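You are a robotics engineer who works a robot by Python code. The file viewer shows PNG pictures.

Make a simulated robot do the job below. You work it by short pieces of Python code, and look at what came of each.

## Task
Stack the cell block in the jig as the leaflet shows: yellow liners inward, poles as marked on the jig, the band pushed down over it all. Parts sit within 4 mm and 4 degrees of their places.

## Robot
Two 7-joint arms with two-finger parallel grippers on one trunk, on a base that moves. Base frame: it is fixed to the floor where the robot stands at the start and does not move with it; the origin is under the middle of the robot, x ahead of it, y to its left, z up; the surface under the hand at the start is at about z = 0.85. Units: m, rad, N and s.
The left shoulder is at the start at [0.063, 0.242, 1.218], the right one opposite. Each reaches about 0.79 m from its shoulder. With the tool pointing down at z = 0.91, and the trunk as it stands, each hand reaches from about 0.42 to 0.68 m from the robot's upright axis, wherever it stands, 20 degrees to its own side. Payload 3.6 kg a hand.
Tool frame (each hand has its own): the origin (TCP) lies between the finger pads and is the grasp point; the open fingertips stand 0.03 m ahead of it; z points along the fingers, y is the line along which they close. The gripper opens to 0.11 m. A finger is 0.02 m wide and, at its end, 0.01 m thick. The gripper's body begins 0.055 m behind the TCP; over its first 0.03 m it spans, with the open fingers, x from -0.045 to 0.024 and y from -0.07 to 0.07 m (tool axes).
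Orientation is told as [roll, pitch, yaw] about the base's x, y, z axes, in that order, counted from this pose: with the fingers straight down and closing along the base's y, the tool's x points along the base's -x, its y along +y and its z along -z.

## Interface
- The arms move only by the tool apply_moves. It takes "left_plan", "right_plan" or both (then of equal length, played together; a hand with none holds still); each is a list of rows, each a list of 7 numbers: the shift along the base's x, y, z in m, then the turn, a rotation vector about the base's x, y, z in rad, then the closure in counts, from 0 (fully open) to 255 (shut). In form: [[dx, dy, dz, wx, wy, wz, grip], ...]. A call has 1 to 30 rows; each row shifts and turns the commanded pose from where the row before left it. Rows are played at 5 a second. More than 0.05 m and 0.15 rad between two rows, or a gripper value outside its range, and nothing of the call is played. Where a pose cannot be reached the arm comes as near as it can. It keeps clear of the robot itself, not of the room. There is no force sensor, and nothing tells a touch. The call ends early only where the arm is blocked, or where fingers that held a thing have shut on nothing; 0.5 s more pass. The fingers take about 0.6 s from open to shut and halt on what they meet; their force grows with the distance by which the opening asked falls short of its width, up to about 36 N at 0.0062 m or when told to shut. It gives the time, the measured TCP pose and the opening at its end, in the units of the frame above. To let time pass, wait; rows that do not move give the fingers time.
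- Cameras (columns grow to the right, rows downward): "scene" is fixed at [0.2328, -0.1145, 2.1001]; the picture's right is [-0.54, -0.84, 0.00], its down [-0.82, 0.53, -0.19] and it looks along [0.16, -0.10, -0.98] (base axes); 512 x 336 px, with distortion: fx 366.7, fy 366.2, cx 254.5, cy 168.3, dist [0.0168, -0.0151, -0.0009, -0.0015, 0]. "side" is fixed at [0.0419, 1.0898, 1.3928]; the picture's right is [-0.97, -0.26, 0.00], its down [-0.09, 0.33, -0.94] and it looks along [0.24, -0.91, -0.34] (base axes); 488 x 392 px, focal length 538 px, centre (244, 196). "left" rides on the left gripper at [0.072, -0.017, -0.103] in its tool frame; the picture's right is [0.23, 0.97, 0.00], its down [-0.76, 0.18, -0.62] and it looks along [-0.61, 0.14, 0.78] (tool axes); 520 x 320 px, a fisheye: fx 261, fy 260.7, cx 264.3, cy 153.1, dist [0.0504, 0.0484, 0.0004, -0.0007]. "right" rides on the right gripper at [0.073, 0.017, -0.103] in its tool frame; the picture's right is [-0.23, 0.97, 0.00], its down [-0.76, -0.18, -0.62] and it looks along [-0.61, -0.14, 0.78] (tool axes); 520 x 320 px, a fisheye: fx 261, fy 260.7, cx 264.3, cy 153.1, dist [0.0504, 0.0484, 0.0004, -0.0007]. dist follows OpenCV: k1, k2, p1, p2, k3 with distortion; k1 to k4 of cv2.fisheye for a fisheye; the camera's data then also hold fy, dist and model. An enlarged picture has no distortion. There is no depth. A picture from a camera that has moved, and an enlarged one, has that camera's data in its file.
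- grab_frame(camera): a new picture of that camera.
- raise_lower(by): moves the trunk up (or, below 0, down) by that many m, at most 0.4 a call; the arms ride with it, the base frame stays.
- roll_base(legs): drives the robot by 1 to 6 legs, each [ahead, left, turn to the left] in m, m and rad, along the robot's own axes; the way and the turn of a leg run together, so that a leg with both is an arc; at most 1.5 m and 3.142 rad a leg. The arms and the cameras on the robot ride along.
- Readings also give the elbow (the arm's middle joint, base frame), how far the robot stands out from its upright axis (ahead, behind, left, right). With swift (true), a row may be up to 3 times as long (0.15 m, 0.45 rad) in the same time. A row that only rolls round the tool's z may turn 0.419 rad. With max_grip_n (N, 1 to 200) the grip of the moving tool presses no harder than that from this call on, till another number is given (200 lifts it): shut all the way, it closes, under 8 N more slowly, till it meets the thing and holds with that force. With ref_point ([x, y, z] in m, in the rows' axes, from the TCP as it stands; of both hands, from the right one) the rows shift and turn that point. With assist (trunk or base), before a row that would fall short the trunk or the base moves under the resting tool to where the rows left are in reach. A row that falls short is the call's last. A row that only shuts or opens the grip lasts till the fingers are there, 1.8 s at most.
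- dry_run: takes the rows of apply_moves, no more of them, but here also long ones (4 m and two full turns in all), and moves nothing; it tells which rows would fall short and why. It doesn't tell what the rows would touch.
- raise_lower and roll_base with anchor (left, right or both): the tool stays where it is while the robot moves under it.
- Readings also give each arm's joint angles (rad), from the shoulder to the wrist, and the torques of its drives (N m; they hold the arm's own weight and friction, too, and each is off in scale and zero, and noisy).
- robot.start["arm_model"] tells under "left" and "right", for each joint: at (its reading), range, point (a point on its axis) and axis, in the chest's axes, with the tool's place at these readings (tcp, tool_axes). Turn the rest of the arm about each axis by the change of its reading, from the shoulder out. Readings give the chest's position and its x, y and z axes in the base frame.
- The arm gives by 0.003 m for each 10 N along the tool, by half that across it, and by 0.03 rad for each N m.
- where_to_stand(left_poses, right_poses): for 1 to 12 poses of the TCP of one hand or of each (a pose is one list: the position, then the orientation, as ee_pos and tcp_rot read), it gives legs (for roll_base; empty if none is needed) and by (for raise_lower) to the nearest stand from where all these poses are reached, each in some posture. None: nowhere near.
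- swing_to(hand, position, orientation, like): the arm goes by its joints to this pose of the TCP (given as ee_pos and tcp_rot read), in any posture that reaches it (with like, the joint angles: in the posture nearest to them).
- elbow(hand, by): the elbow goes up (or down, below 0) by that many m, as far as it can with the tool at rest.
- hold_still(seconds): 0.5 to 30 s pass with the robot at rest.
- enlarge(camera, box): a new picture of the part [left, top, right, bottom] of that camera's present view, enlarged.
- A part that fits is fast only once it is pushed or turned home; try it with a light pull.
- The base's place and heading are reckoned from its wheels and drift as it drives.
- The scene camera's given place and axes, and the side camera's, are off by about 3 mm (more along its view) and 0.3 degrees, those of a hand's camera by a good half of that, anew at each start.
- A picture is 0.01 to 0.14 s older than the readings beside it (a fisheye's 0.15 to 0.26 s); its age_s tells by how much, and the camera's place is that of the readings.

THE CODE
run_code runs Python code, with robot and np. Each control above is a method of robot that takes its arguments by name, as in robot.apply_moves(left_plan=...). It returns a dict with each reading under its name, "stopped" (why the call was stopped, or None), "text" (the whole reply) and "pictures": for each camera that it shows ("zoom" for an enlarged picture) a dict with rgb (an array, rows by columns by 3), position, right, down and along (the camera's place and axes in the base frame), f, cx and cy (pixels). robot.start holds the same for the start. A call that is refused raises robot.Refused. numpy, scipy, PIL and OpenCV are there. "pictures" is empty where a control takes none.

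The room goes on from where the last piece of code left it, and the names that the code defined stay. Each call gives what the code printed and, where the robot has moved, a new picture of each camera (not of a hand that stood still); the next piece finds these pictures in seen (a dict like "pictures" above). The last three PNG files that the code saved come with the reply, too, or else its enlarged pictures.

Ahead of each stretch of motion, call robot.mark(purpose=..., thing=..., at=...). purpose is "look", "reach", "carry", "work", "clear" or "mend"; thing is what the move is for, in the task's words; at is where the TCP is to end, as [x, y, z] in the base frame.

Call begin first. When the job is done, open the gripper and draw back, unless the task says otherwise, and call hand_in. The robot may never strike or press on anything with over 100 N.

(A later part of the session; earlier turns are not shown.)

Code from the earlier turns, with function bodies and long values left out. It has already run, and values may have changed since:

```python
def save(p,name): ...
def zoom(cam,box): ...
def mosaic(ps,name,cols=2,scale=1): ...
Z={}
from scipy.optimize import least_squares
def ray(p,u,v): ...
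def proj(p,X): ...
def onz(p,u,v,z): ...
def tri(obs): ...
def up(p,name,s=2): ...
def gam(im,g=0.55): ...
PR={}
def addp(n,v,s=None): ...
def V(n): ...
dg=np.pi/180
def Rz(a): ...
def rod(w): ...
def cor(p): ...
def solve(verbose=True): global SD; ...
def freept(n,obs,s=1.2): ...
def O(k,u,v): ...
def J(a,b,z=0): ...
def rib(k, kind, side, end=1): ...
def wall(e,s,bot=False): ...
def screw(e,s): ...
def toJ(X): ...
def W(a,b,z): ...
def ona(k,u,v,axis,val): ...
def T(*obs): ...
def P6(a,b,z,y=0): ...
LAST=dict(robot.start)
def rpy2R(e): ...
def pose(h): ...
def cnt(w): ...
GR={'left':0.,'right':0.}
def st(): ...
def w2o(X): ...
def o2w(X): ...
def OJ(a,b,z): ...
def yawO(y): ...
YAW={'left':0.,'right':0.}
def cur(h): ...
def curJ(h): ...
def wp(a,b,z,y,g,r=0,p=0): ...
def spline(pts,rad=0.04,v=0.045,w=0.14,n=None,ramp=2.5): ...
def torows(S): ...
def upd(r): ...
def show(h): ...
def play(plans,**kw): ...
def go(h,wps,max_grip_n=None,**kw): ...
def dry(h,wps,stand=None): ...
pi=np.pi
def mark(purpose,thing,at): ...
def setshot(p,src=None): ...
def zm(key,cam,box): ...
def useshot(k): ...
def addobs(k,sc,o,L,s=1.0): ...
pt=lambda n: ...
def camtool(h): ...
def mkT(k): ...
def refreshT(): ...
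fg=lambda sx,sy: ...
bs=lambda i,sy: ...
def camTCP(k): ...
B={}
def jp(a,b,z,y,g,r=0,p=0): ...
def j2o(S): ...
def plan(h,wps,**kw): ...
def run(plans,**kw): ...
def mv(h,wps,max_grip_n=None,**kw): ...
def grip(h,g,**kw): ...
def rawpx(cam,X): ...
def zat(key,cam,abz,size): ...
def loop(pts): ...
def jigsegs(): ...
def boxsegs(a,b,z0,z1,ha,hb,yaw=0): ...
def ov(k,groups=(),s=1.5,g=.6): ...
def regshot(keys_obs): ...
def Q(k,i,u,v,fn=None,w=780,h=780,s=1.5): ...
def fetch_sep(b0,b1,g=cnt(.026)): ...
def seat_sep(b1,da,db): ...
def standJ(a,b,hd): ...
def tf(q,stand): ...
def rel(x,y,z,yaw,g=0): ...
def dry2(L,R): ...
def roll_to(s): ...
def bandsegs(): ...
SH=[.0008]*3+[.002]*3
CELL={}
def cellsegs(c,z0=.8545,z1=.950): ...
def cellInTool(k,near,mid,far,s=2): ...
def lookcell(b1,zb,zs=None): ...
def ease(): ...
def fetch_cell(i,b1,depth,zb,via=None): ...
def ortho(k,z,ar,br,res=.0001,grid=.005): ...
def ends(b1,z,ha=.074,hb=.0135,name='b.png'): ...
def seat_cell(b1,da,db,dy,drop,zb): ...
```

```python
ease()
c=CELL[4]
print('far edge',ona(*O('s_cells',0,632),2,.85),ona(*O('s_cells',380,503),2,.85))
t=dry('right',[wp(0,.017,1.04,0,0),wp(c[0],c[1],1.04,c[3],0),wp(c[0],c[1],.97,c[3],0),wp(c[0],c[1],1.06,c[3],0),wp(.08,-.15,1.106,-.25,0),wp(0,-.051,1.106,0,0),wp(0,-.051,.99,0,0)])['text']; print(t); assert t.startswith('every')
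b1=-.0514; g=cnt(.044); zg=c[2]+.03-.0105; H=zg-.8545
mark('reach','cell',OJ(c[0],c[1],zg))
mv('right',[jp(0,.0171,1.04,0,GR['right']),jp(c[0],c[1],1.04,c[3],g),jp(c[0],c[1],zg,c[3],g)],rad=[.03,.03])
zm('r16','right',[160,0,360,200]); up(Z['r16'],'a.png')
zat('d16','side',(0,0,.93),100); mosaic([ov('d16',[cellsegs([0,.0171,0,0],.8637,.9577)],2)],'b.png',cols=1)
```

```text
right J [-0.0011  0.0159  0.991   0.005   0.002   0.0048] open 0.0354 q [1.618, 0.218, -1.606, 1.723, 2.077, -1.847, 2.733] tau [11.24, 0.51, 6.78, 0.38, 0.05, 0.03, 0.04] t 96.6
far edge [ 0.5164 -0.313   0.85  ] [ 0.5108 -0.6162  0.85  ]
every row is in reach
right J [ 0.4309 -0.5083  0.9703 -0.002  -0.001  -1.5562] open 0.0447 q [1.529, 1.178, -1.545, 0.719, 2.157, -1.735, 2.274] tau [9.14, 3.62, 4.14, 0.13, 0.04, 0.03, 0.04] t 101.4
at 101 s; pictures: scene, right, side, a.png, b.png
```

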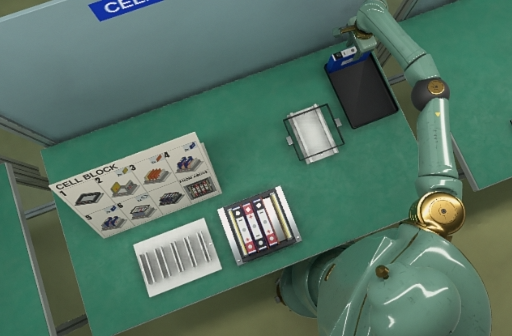

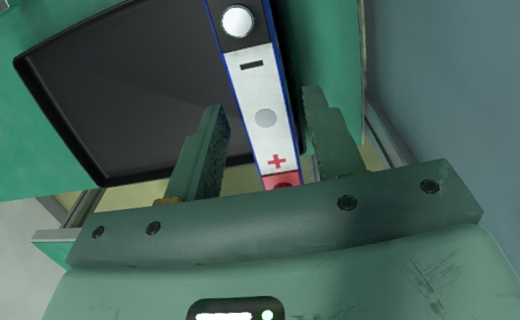

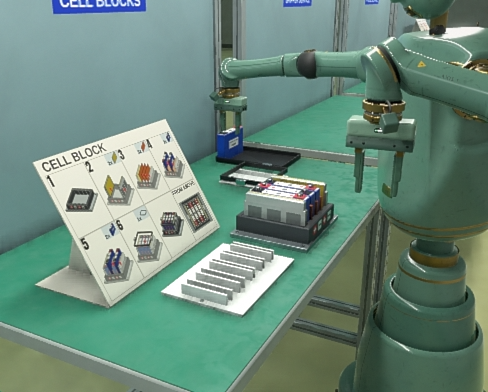

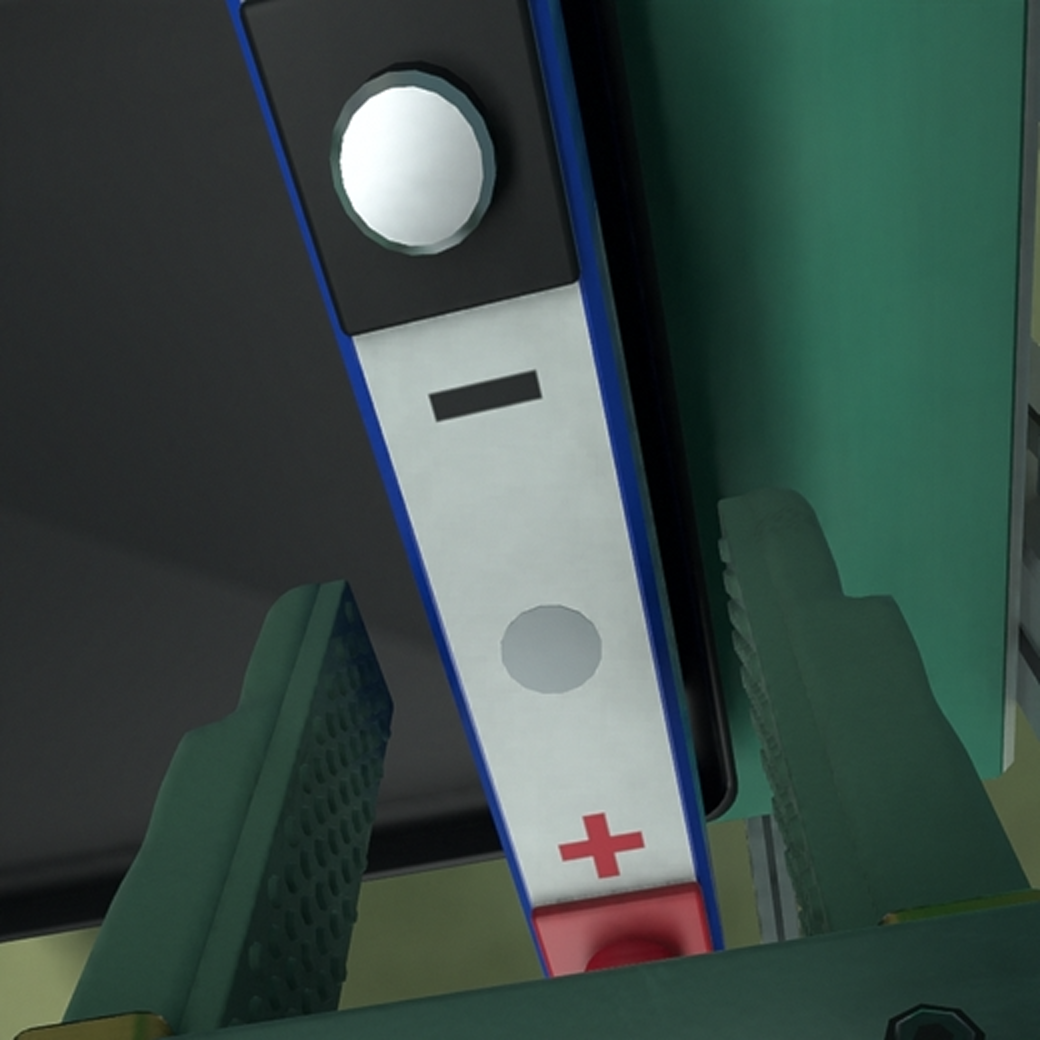

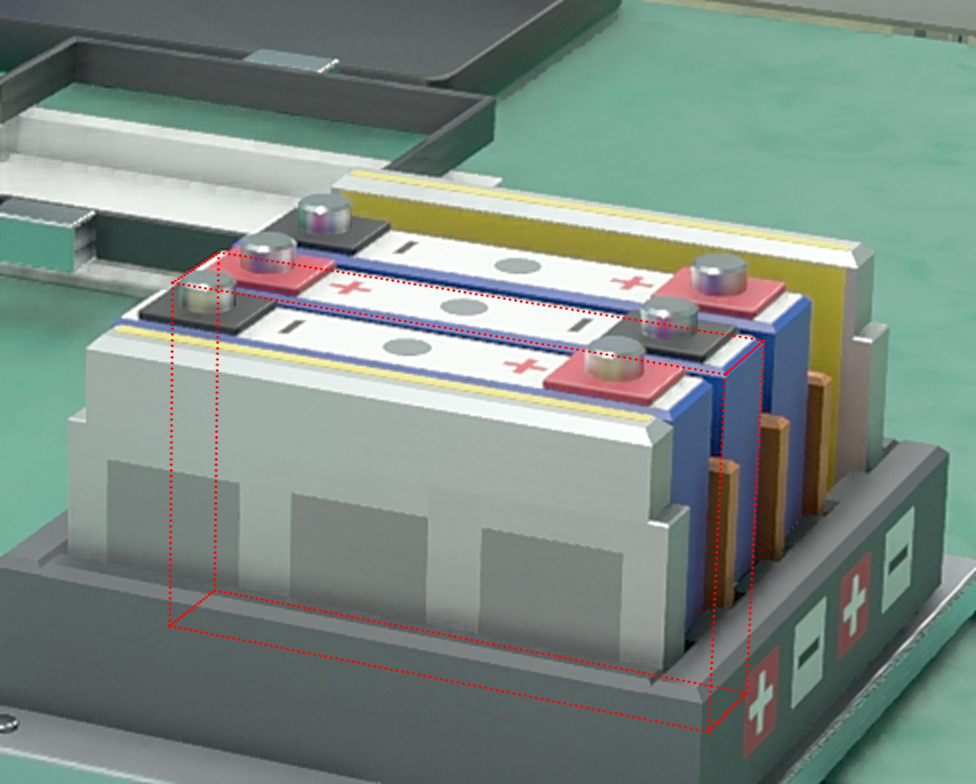

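```python
grip('right',255); assert .024<LAST['right_opening']<.029
mark('carry','cell',OJ(0,b1,.99))
mv('right',[jp(c[0],c[1],H+.93,c[3],255),jp(.14,-.22,H+.99,-.45,255),jp(0,b1,H+.99,0,255),jp(0,b1,H+.9645,0,255)],rad=[.04,.1,.015],v=.04,w=.12)
lookcell(b1,.964); ends(b1,1.06)
zm('r17','right',[160,0,360,200]); up(Z['r17'],'c.png')
```

```text
right J [ 0.4322 -0.5064  0.9702 -0.001  -0.001  -1.5562] open 0.0268 q [1.529, 1.178, -1.545, 0.721, 2.157, -1.737, 2.276] tau [8.75, 2.26, 3.8, 0.19, 0.12, 0.08, 0.07] t 102.1
right J [ 0.0021 -0.051   1.0789 -0.002   0.     -0.0002] open 0.0268 q [1.923, 0.403, -1.648, 1.993, 2.342, -1.813, 2.789] tau [12.95, 1.37, 8.62, -0.93, 0.01, 0.04, 0.08] t 107.0
at 107 s; pictures: scene, right, side, a.png, b.png, c.png
```

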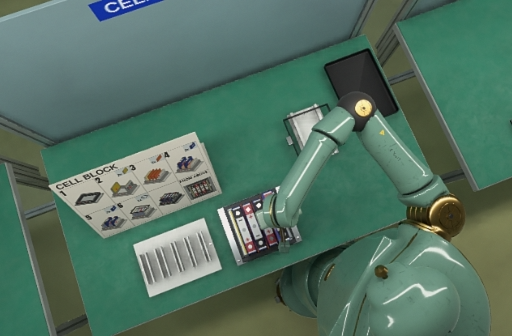

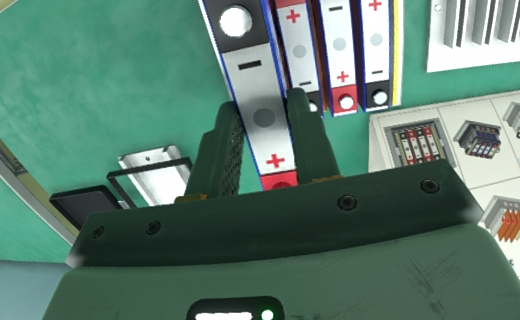

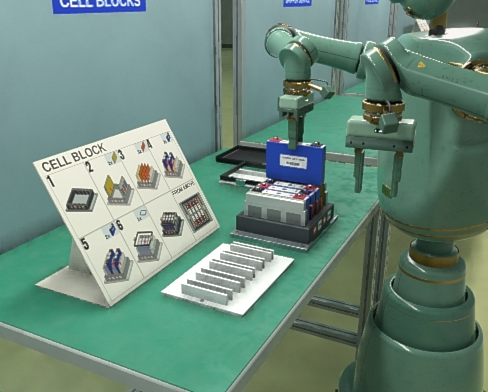

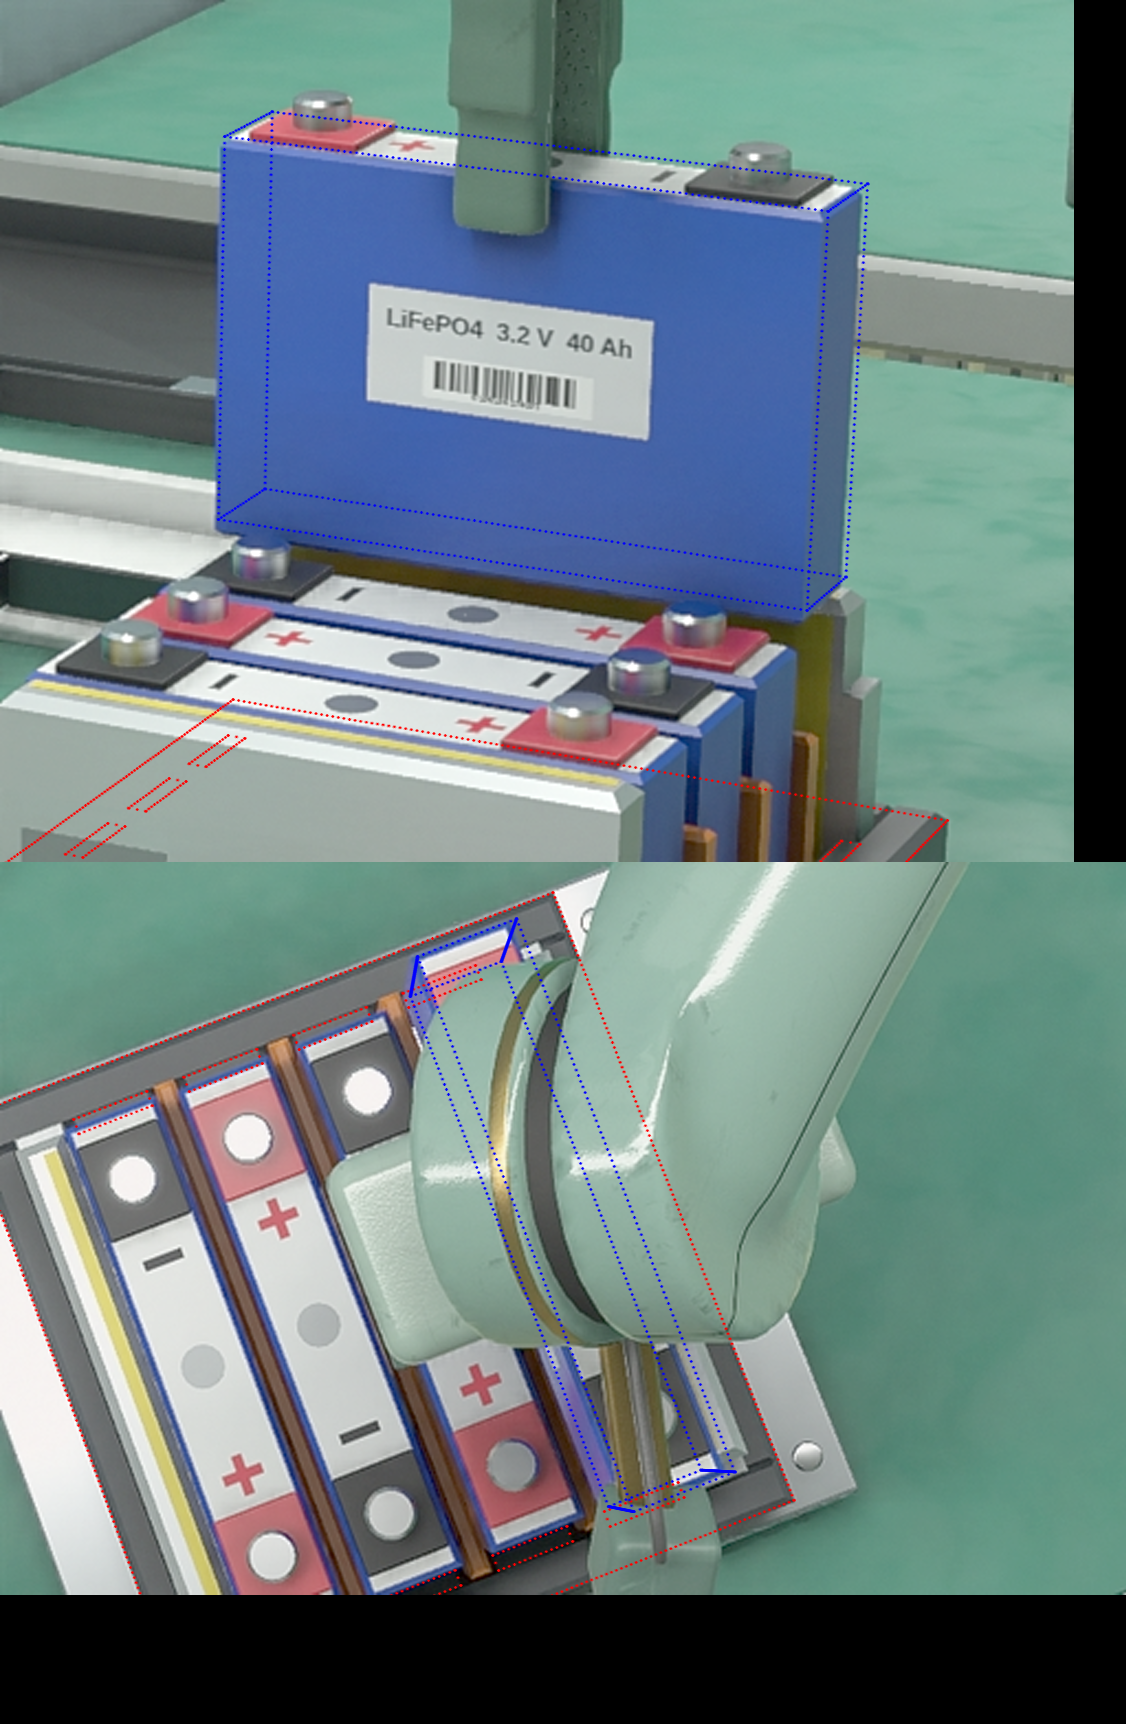

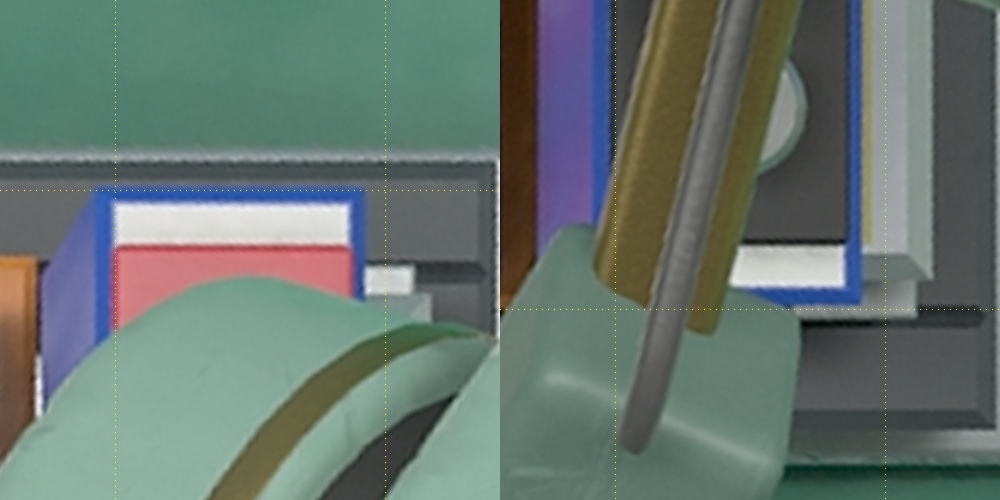

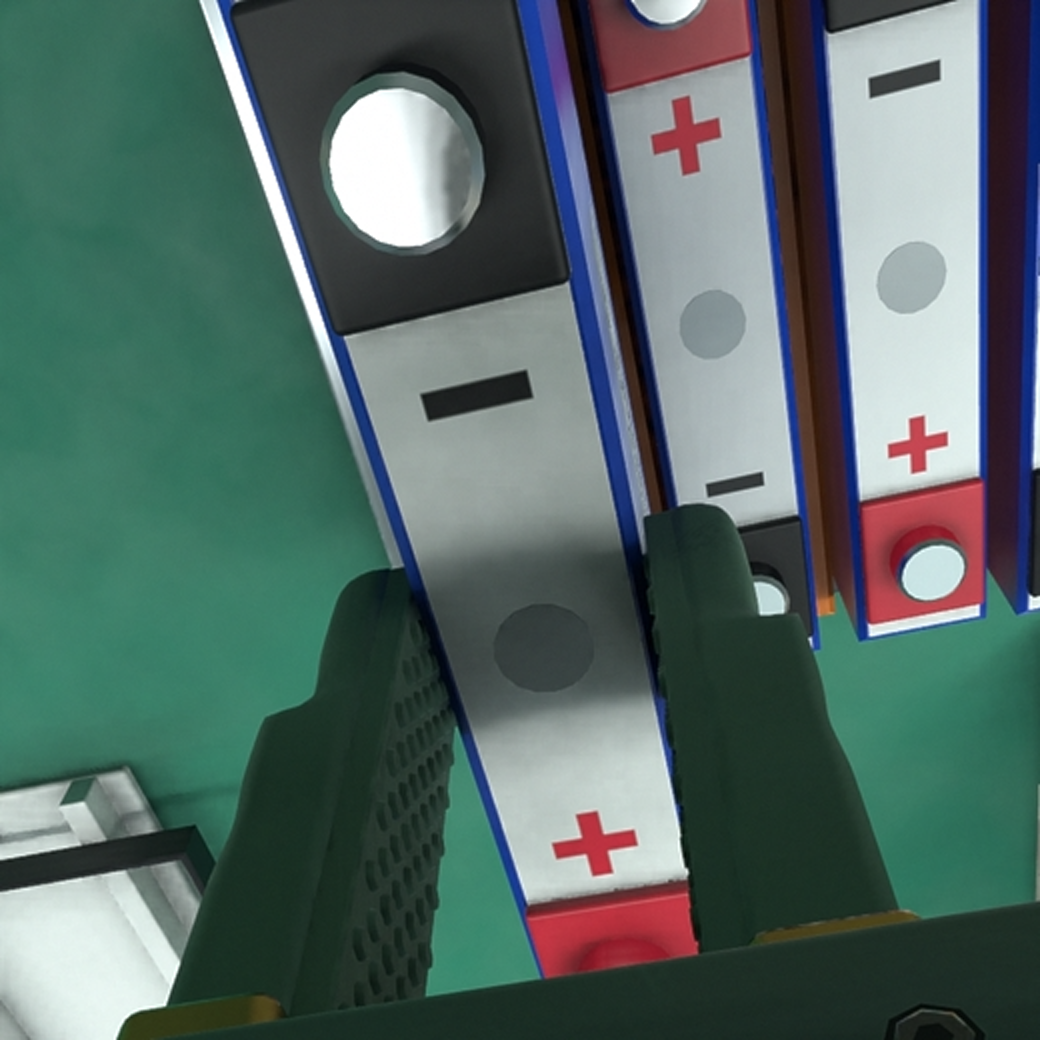

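```python
seat_cell(b1,.0004,.0019,-.002,.088,.8743)
```

```text
right J [ 0.0004 -0.0535  0.9908 -0.004  -0.006   0.0018] open 0.0268 q [1.705, 0.398, -1.703, 2.011, 2.066, -1.752, 2.801] tau [12.58, -0.77, 8.9, 0.95, 0.27, 0.71, 0.15] t 109.3
at 109 s; pictures: scene, right, side, a.png
```

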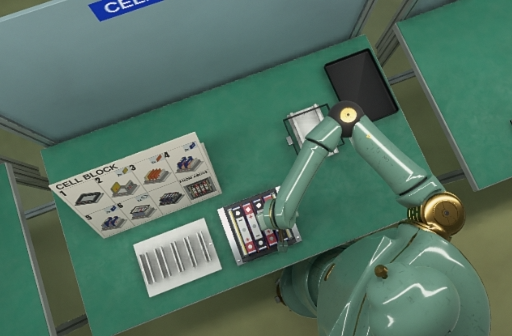

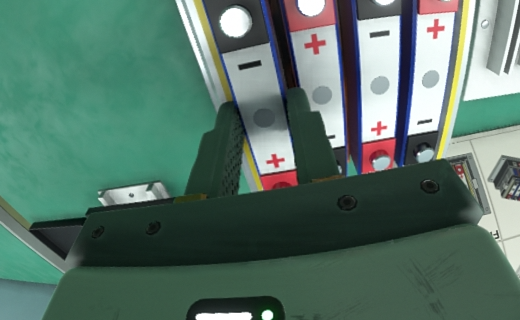

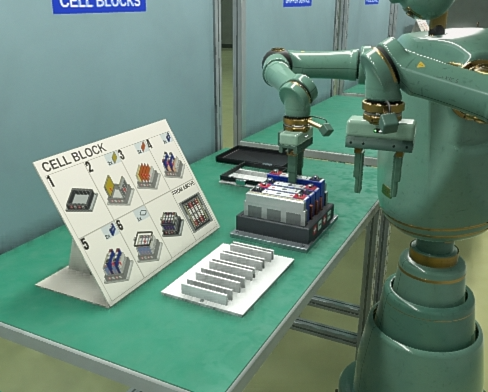

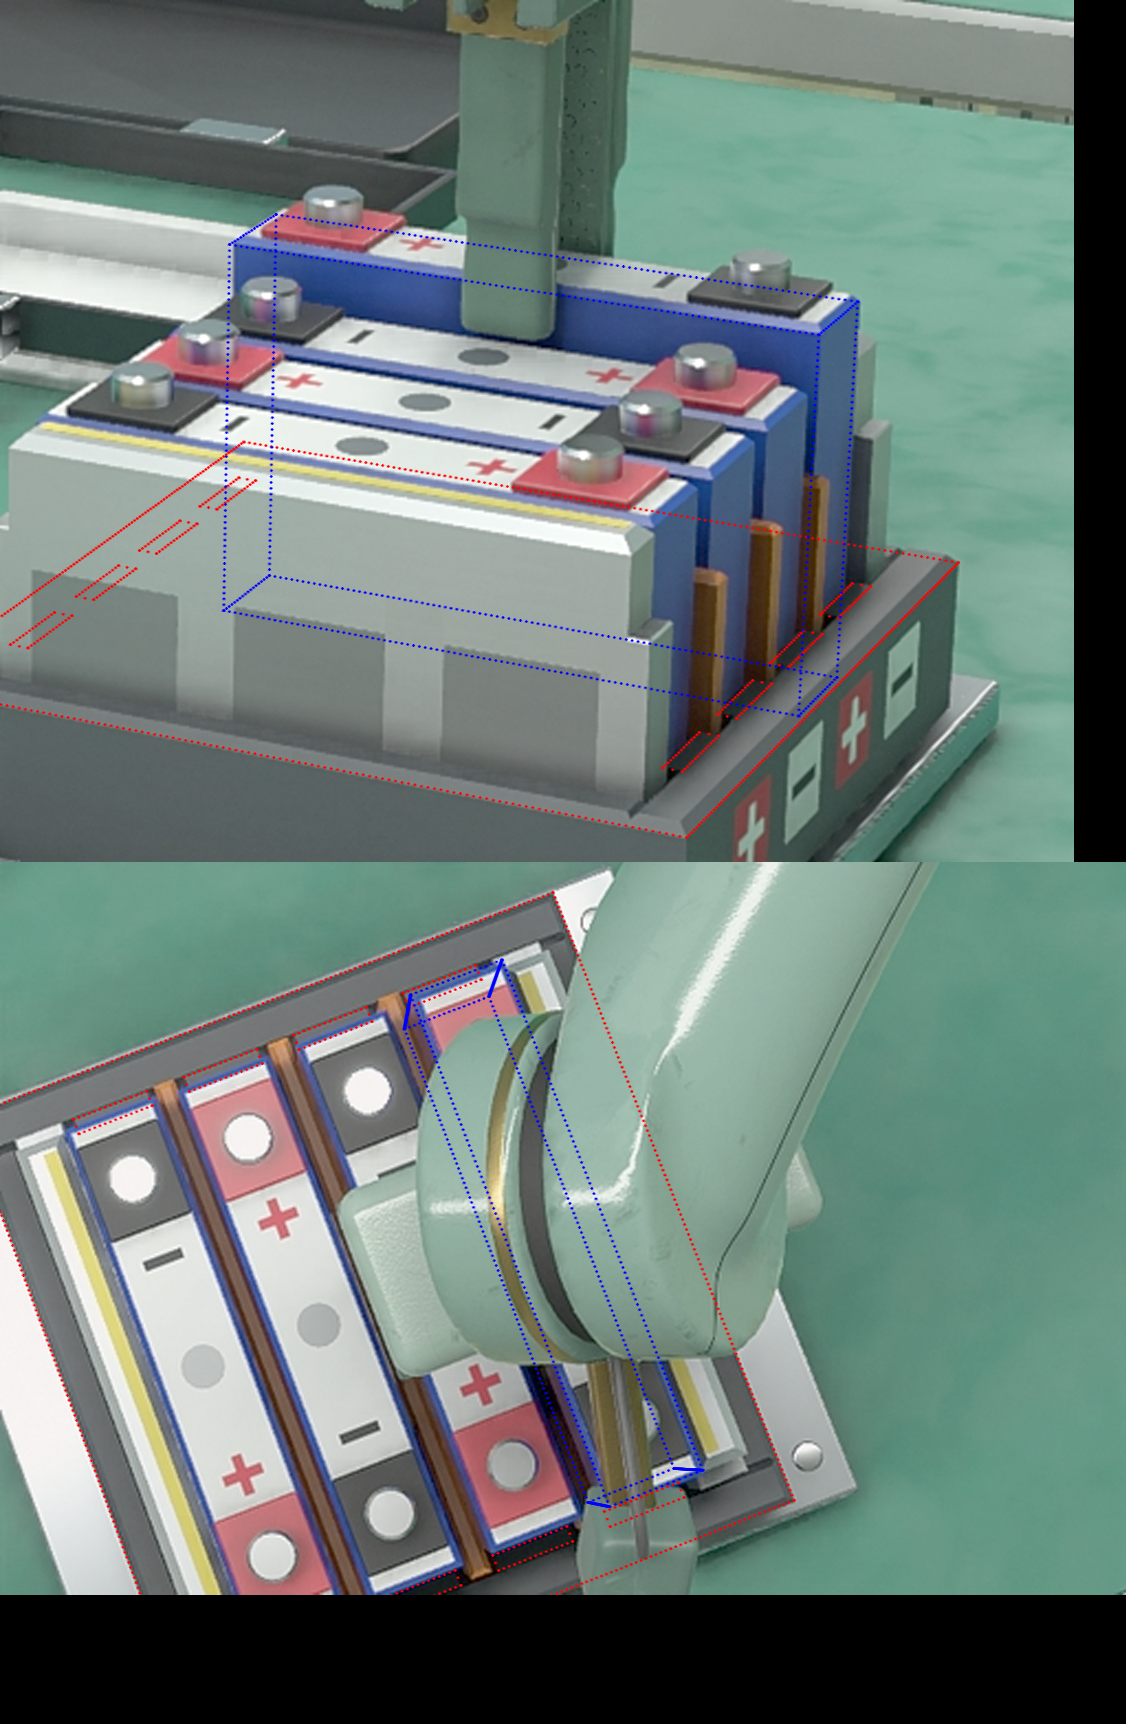

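```python
ease()
mark('clear','cell',OJ(0.02,-.075,1.04))
mv('right',[jp(0,b1,1.02,0,GR['right']),jp(0.02,-.075,1.045,.3,cnt(.05))],rad=.02)
zat('d18','side',(0,0,.93),100); zat('s18','scene',(0,0,.95),100); mosaic([ov(k,[cellsegs([0,b1,0,0],.8637,.9577)],2) for k in('d18','s18')],'a.png',cols=1)
c0=LAST['robot x, y, heading']; s0=toJ(o2w([c0[0],c0[1],0])); print(s0,(c0[2]-yawO(0))/dg)
bseq=[(.23,-.29,1.0),(.23,-.29,.895),(.23,-.29,1.02),(0,0,1.02),(0,0,.955),(0,0,1.05)]
for s in [(s0[0],s0[1],h) for h in(-6,-2,2,6,10,14)]:
    L=[tf(wp(a,b+.096,z,-pi/2,0),standJ(*s)) for a,b,z in bseq]
    R=[tf(wp(a,b-.096,z,pi/2,0),standJ(*s)) for a,b,z in bseq]
    print('band',s,dry2(L,R))
```

```text
right J [ 0.0001 -0.0539  0.9906  0.002   0.      0.0018] open 0.0357 q [1.702, 0.401, -1.7, 2.018, 2.061, -1.747, 2.8] tau [10.46, 0.55, 6.48, 0.46, 0.05, 0.08, 0.0] t 110.5
right J [ 0.0201 -0.078   1.044  -0.001  -0.005   0.3058] open 0.0491 q [1.794, 0.511, -1.623, 2.08, 2.229, -1.848, 2.492] tau [10.22, 1.03, 6.58, -0.14, 0.0, 0.16, -0.02] t 112.0
[-0.332 -0.238  0.   ] 36.83167371506394
band (np.float64(-0.3319897386575206), np.float64(-0.23799887421666596), -6) every row is in reach
band (np.float64(-0.3319897386575206), np.float64(-0.23799887421666596), -2) every row is in reach
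band (np.float64(-0.3319897386575206), np.float64(-0.23799887421666596), 2) every row is in reach
band (np.float64(-0.3319897386575206), np.float64(-0.23799887421666596), 6) every row is in reach
band (np.float64(-0.3319897386575206), np.float64(-0.23799887421666596), 10) every row is in reach
band (np.float64(-0.3319897386575206), np.float64(-0.23799887421666596), 14) left hand would fall short: row 2, 3 (row 2: joint 2 at its end (1 is at the shoulder); short by 0.047 m and 0.0 rad; another posture of the arm reaches the last pose; with assist the robot looks for a place from which the rows are in reach)
at 112 s; pictures: scene, right, side, a.png
```

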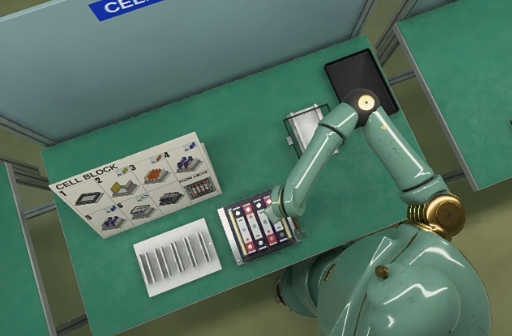

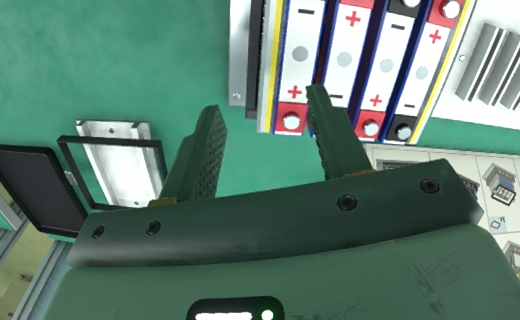

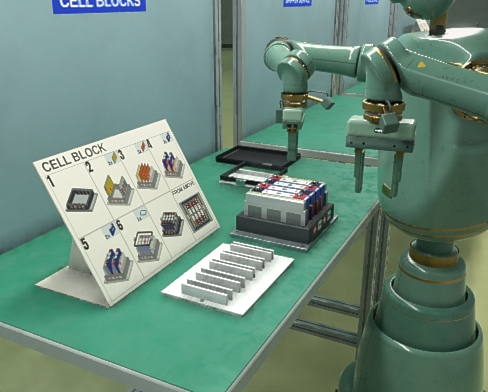

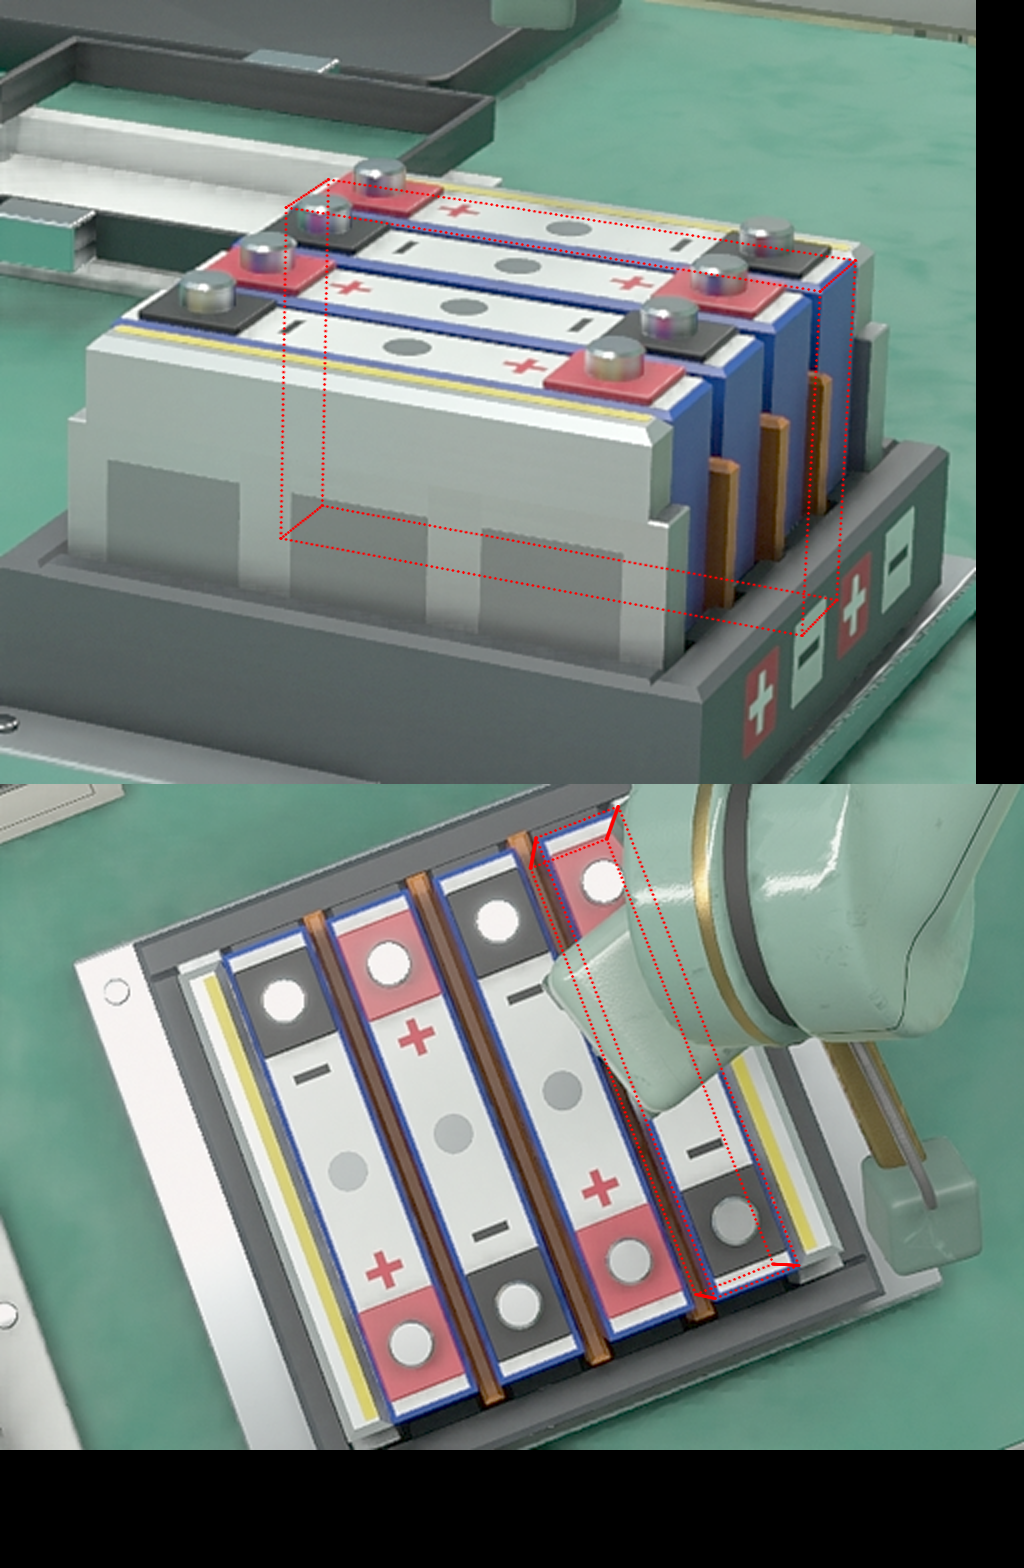

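```python
bc=np.mean([toJ(V('pt_'+n)) for n in('bfl','bfr','bnl','bnr')],0); print(bc,[toJ(V('pt_'+n)) for n in('bfl','bfr','bnl','bnr')])
mark('reach','band',OJ(bc[0],bc[1]-.096,.895))
r=upd(robot.roll_base(legs=[[0,0,float(-35*dg)]]))
addp('st3',V('st2'),[.008,.008,.02]); STAND='st3'
for h in('left','right'): YAW[h]-=35*dg; B[h]=curJ(h); show(h)
def plan2(wl,wr,**kw):
    n=max(len(plan('left',wl,**kw)),len(plan('right',wr,**kw)))-1
    return {'left':plan('left',wl,n=n,**kw),'right':plan('right',wr,n=n,**kw)}
g=cnt(.052)
P=plan2([jp(bc[0],bc[1]+.096,1.02,-pi/2,g),jp(bc[0],bc[1]+.096,.935,-pi/2,g)],[jp(bc[0],bc[1]-.096,1.02,pi/2,g),jp(bc[0],bc[1]-.096,.935,pi/2,g)],rad=.05)
t=robot.dry_run(left_plan=torows(j2o(P['left'])),right_plan=torows(j2o(P['right'])))['text']; print(t); assert t.startswith('every')
run(P)
def lugsegs(a,b,z): return boxsegs(a,b+.0912,z-.0155,z,.015,.0077)+boxsegs(a,b-.0912,z-.0155,z,.015,.0077)
zm('l19','left',[110,0,420,200]);zm('r19','right',[110,0,420,200])
for k,n in(('l19','a.png'),('r19','b.png')): mosaic([ov(k,[bandsegs(),lugsegs(*bc)],2.5)],n,cols=1)
```

```text
[ 0.2298 -0.2899  0.8851] [array([ 0.307 , -0.2064,  0.8854]), array([ 0.3072, -0.3736,  0.8846]), array([ 0.1522, -0.2064,  0.8851]), array([ 0.1526, -0.3729,  0.8855])]
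left J [ 0.0107  0.1225  1.1006 -0.002   0.002  -2.0842] open 0.0504 q [1.735, 1.431, -1.346, 2.232, 2.536, -2.227, -0.483] tau [7.95, 1.43, 6.37, -2.5, -0.02, 0.09, 0.09] t 113.9
right J [ 0.0482 -0.3186  1.044   0.002   0.001  -0.3302] open 0.0491 q [1.792, 0.513, -1.621, 2.079, 2.231, -1.847, 2.489] tau [10.75, -0.44, 6.32, -0.24, 0.01, 0.08, 0.08] t 113.9
every row is in reach
left J [ 0.2288 -0.1916  0.9346 -0.002   0.002  -1.5772] open 0.0504 q [1.47, 0.136, -1.501, 1.066, 1.93, -1.815, -0.087] tau [16.57, -0.15, 6.05, -0.83, -0.08, 0.17, 0.08] t 117.7
right J [ 0.2298 -0.385   0.9345  0.002  -0.004   1.5728] open 0.0521 q [1.227, 0.375, -1.087, 1.288, 1.805, -2.121, -0.063] tau [12.69, 1.05, 5.49, 2.5, -0.1, 0.09, 0.12] t 117.7
at 118 s; pictures: scene, right, left, side, a.png, b.png
```

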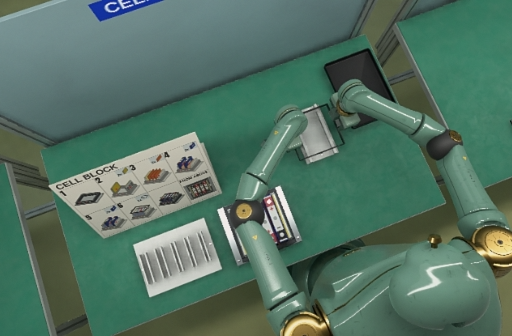

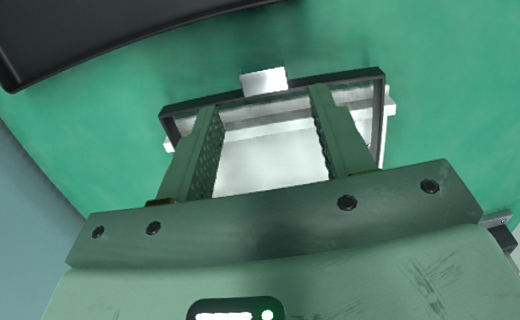

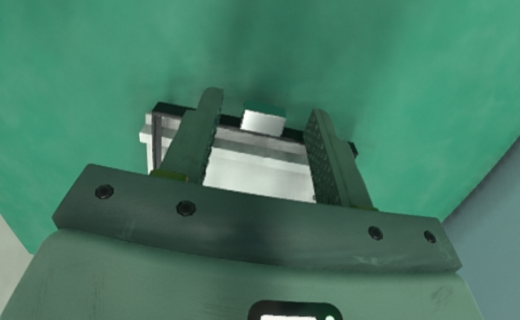

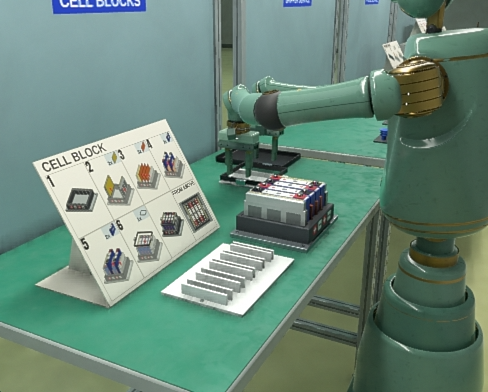

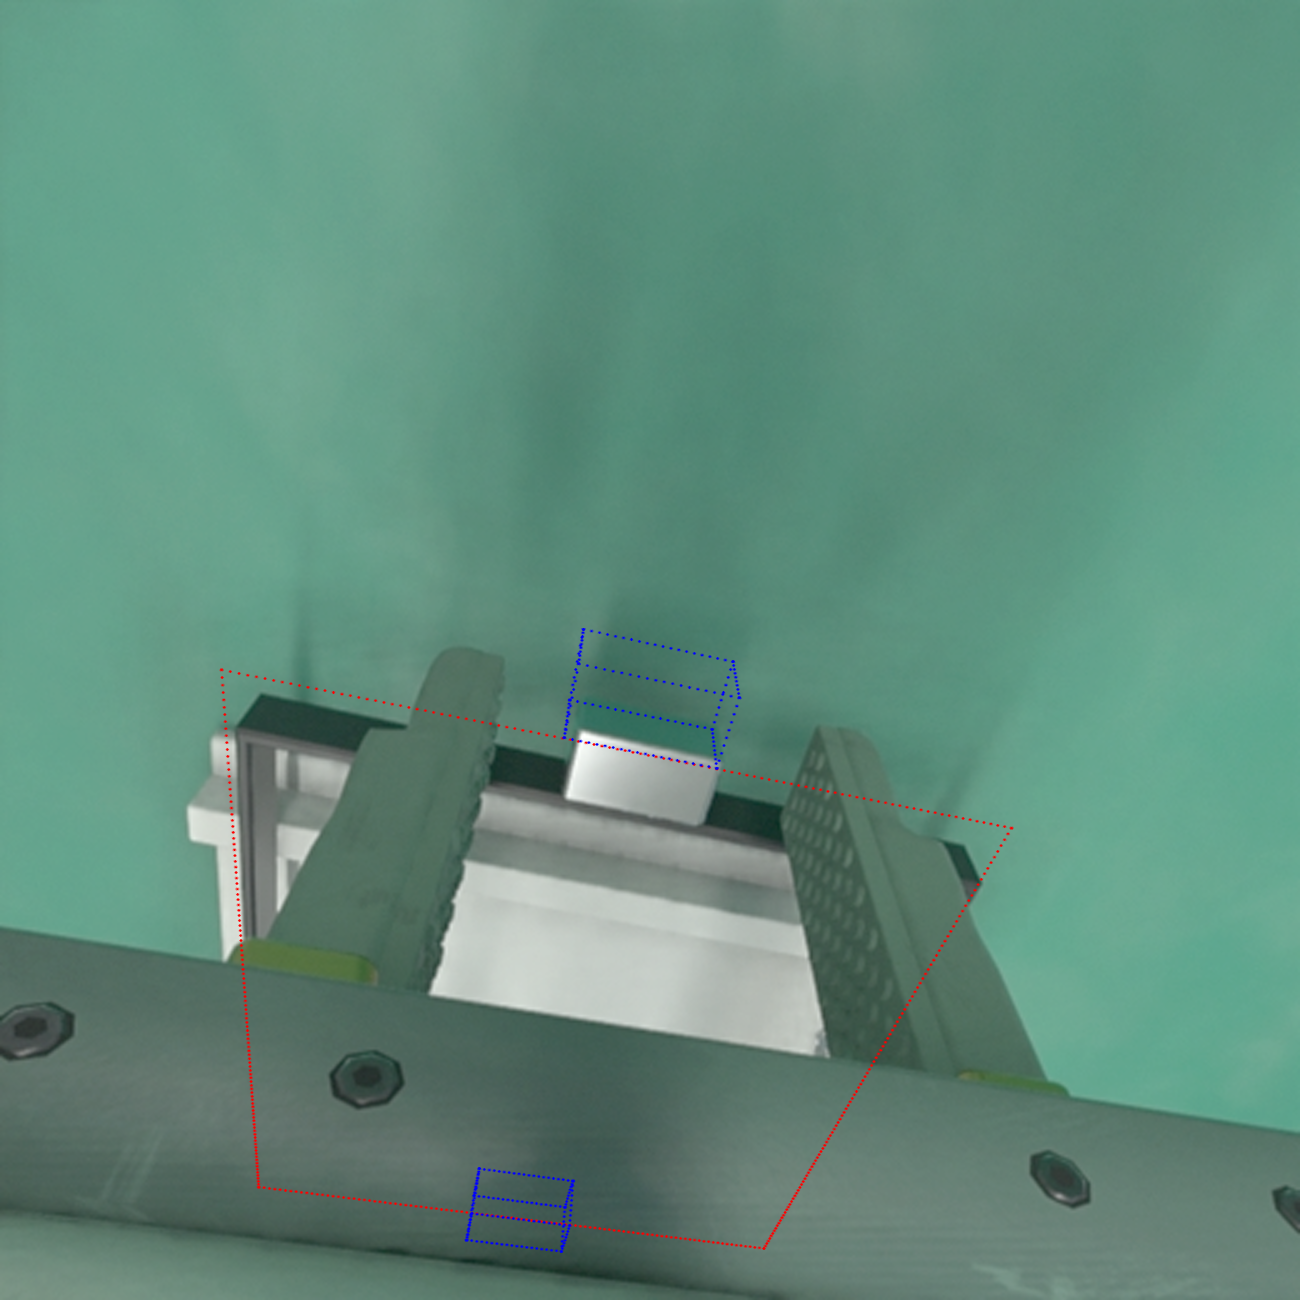

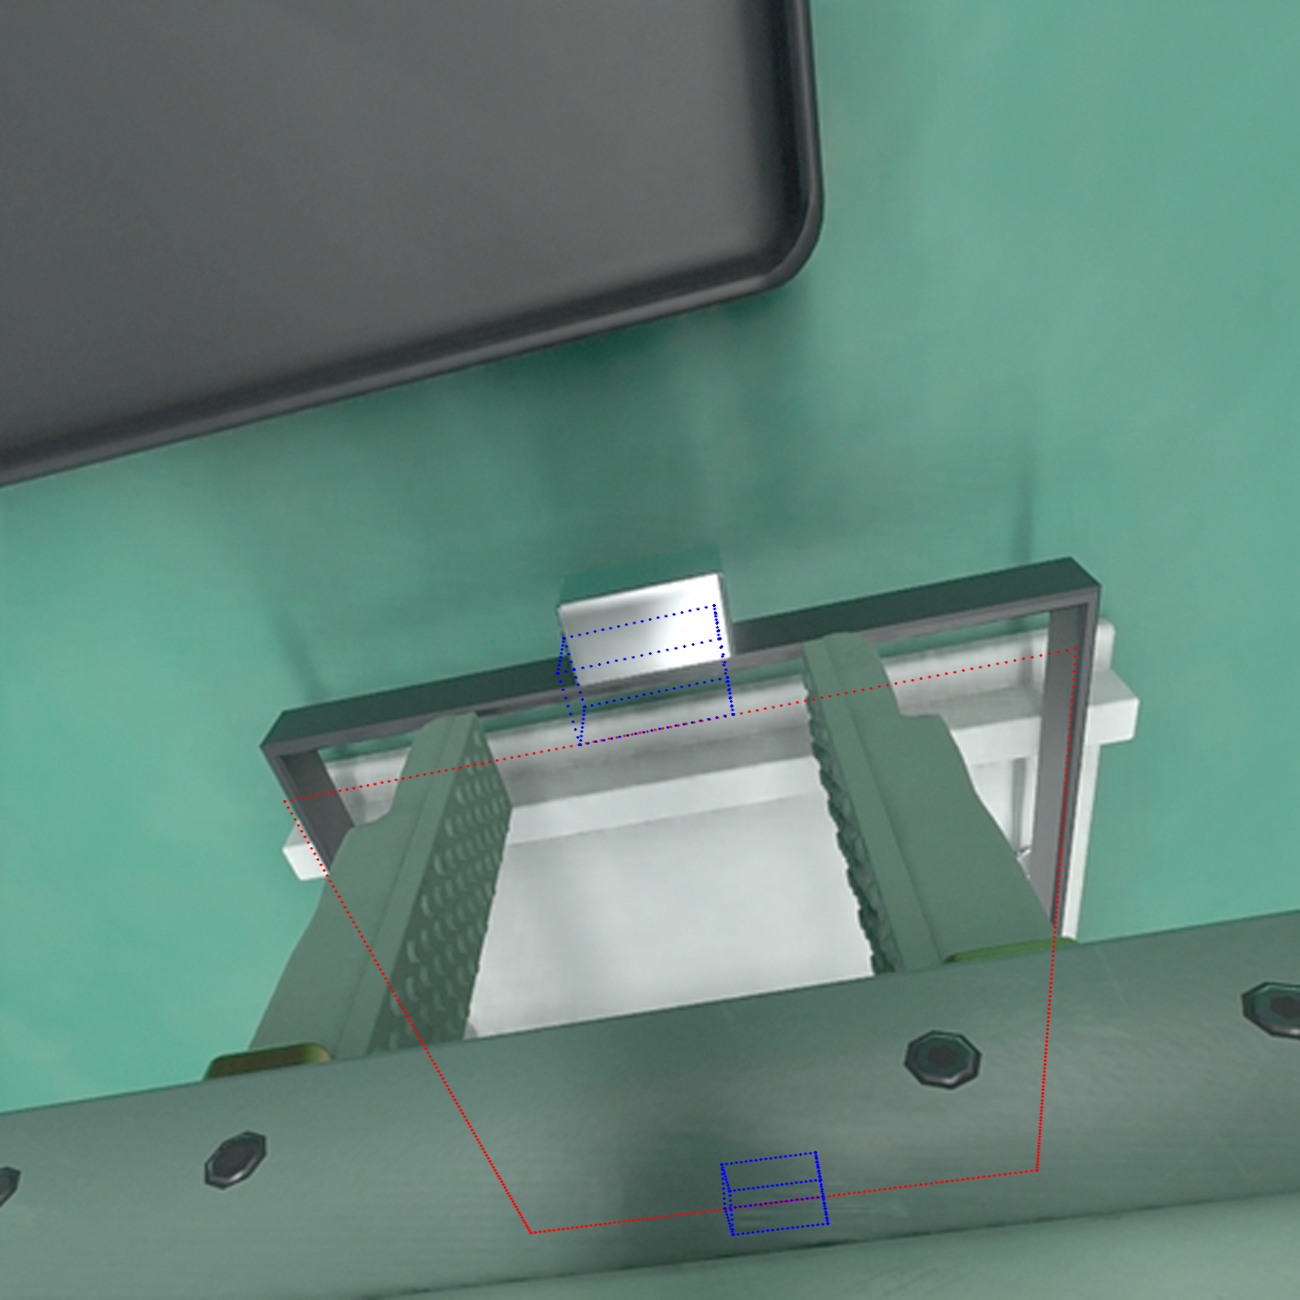

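```python
refreshT()
bp=lambda sa,sb,dz=0:(lambda:W(bc[0]+sa*.0774,bc[1]+sb*.0834,bc[2]+dz))
ob=[('l19',236/2.5,729/2.5,bp(-1,1)),('l19',981/2.5,881/2.5,bp(1,1)),('l19',261/2.5,694/2.5,bp(-1,1,-.0148)),('l19',964/2.5,844/2.5,bp(1,1,-.0148)),
    ('r19',260/2.5,746/2.5,bp(1,-1)),('r19',1102/2.5,586/2.5,bp(-1,-1)),('r19',281/2.5,711/2.5,bp(1,-1,-.0148)),('r19',1072/2.5,557/2.5,bp(-1,-1,-.0148))]
useshot('l19');useshot('r19'); nl,nr=Z['l19']['shot'],Z['r19']['shot']
c0=np.array(LAST['robot x, y, heading']); cw=o2w([c0[0],c0[1],0]); s20=V('st3').copy()
def res(x):
    PR['st3'][0]=x[:3].copy();PR[nl][0]=x[3:9].copy();PR[nr][0]=x[9:].copy()
    return np.concatenate([(proj(cor(Z[k]),fn())-[u,v])/.6 for k,u,v,fn in ob]+[x[3:9]/SH,x[9:]/SH,(o2w([c0[0],c0[1],0])-cw)[:2]/.005])
S=least_squares(res,np.r_[s20,np.zeros(12)],x_scale=1e-3); print(res(S.x)); print(S.x[:3]-s20,o2w([c0[0],c0[1],0])-cw)
for h,k in(('left','l19'),('right','r19')): print(h,camTCP(k),curJ(h))
```

```text
[-0.6138 -0.0708  0.8307  1.428   0.2525 -0.491  -0.5258 -0.815  -0.6649  0.3766  0.1562  0.1366  1.6716 -0.7978 -1.1839 -0.4625 -0.2481  0.6505  1.0577
  0.0215 -0.2458 -0.4404  0.2512 -0.5781 -2.5949 -0.0953 -0.0328  0.1652  0.0156  0.4524]
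[-0.0061  0.0047  0.0197] [0.0001 0.0023 0.    ]
left (array([ 0.2271, -0.1794,  0.9342]), array([-0.002 ,  0.0008, -1.5569])) [ 0.2273 -0.1783  0.9346 -0.002   0.002  -1.5574]
right (array([ 0.2318, -0.3722,  0.9335]), array([ 0.0024, -0.0036,  1.5932])) [ 0.2321 -0.3716  0.9345  0.002  -0.004   1.5926]
at 118 s; pictures: none, as the robot has not moved
```

```python
for h,k in(('left','l19'),('right','r19')): B[h]=np.r_[camTCP(k)]
DB=.0965
def both(pts,g,**kw):
    P=plan2([jp(a,b+DB,z,-pi/2,g) for a,b,z in pts],[jp(a,b-DB,z,pi/2,g) for a,b,z in pts],**kw); return run(P)
both([(bc[0],bc[1],.924),(bc[0],bc[1],.8965)],cnt(.046),v=.012,rad=.008)
zm('l20','left',[170,20,360,190]);zm('r20','right',[170,20,360,190])
mosaic([ov(k,[bandsegs(),lugsegs(*bc)],1.5) for k in('l20','r20')],'a.png')
zat('d20','side',(bc[0],bc[1],.9),80); mosaic([ov('d20',[],2)],'b.png',cols=1)
```

```text
left J [ 0.2305 -0.1935  0.8974  0.002  -0.001  -1.5654] open 0.0475 q [1.403, 0.065, -1.504, 0.953, 1.84, -1.733, -0.169] tau [17.54, -0.7, 5.58, -1.12, -0.02, 0.1, 0.05] t 119.4
right J [ 0.2311 -0.3856  0.896  -0.003  -0.002   1.5716] open 0.0462 q [1.155, 0.394, -1.077, 1.269, 1.698, -2.028, -0.138] tau [13.04, 1.22, 5.13, 2.73, 0.02, 0.0, 0.13] t 119.4
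at 119 s; pictures: scene, right, left, side, a.png, b.png
```

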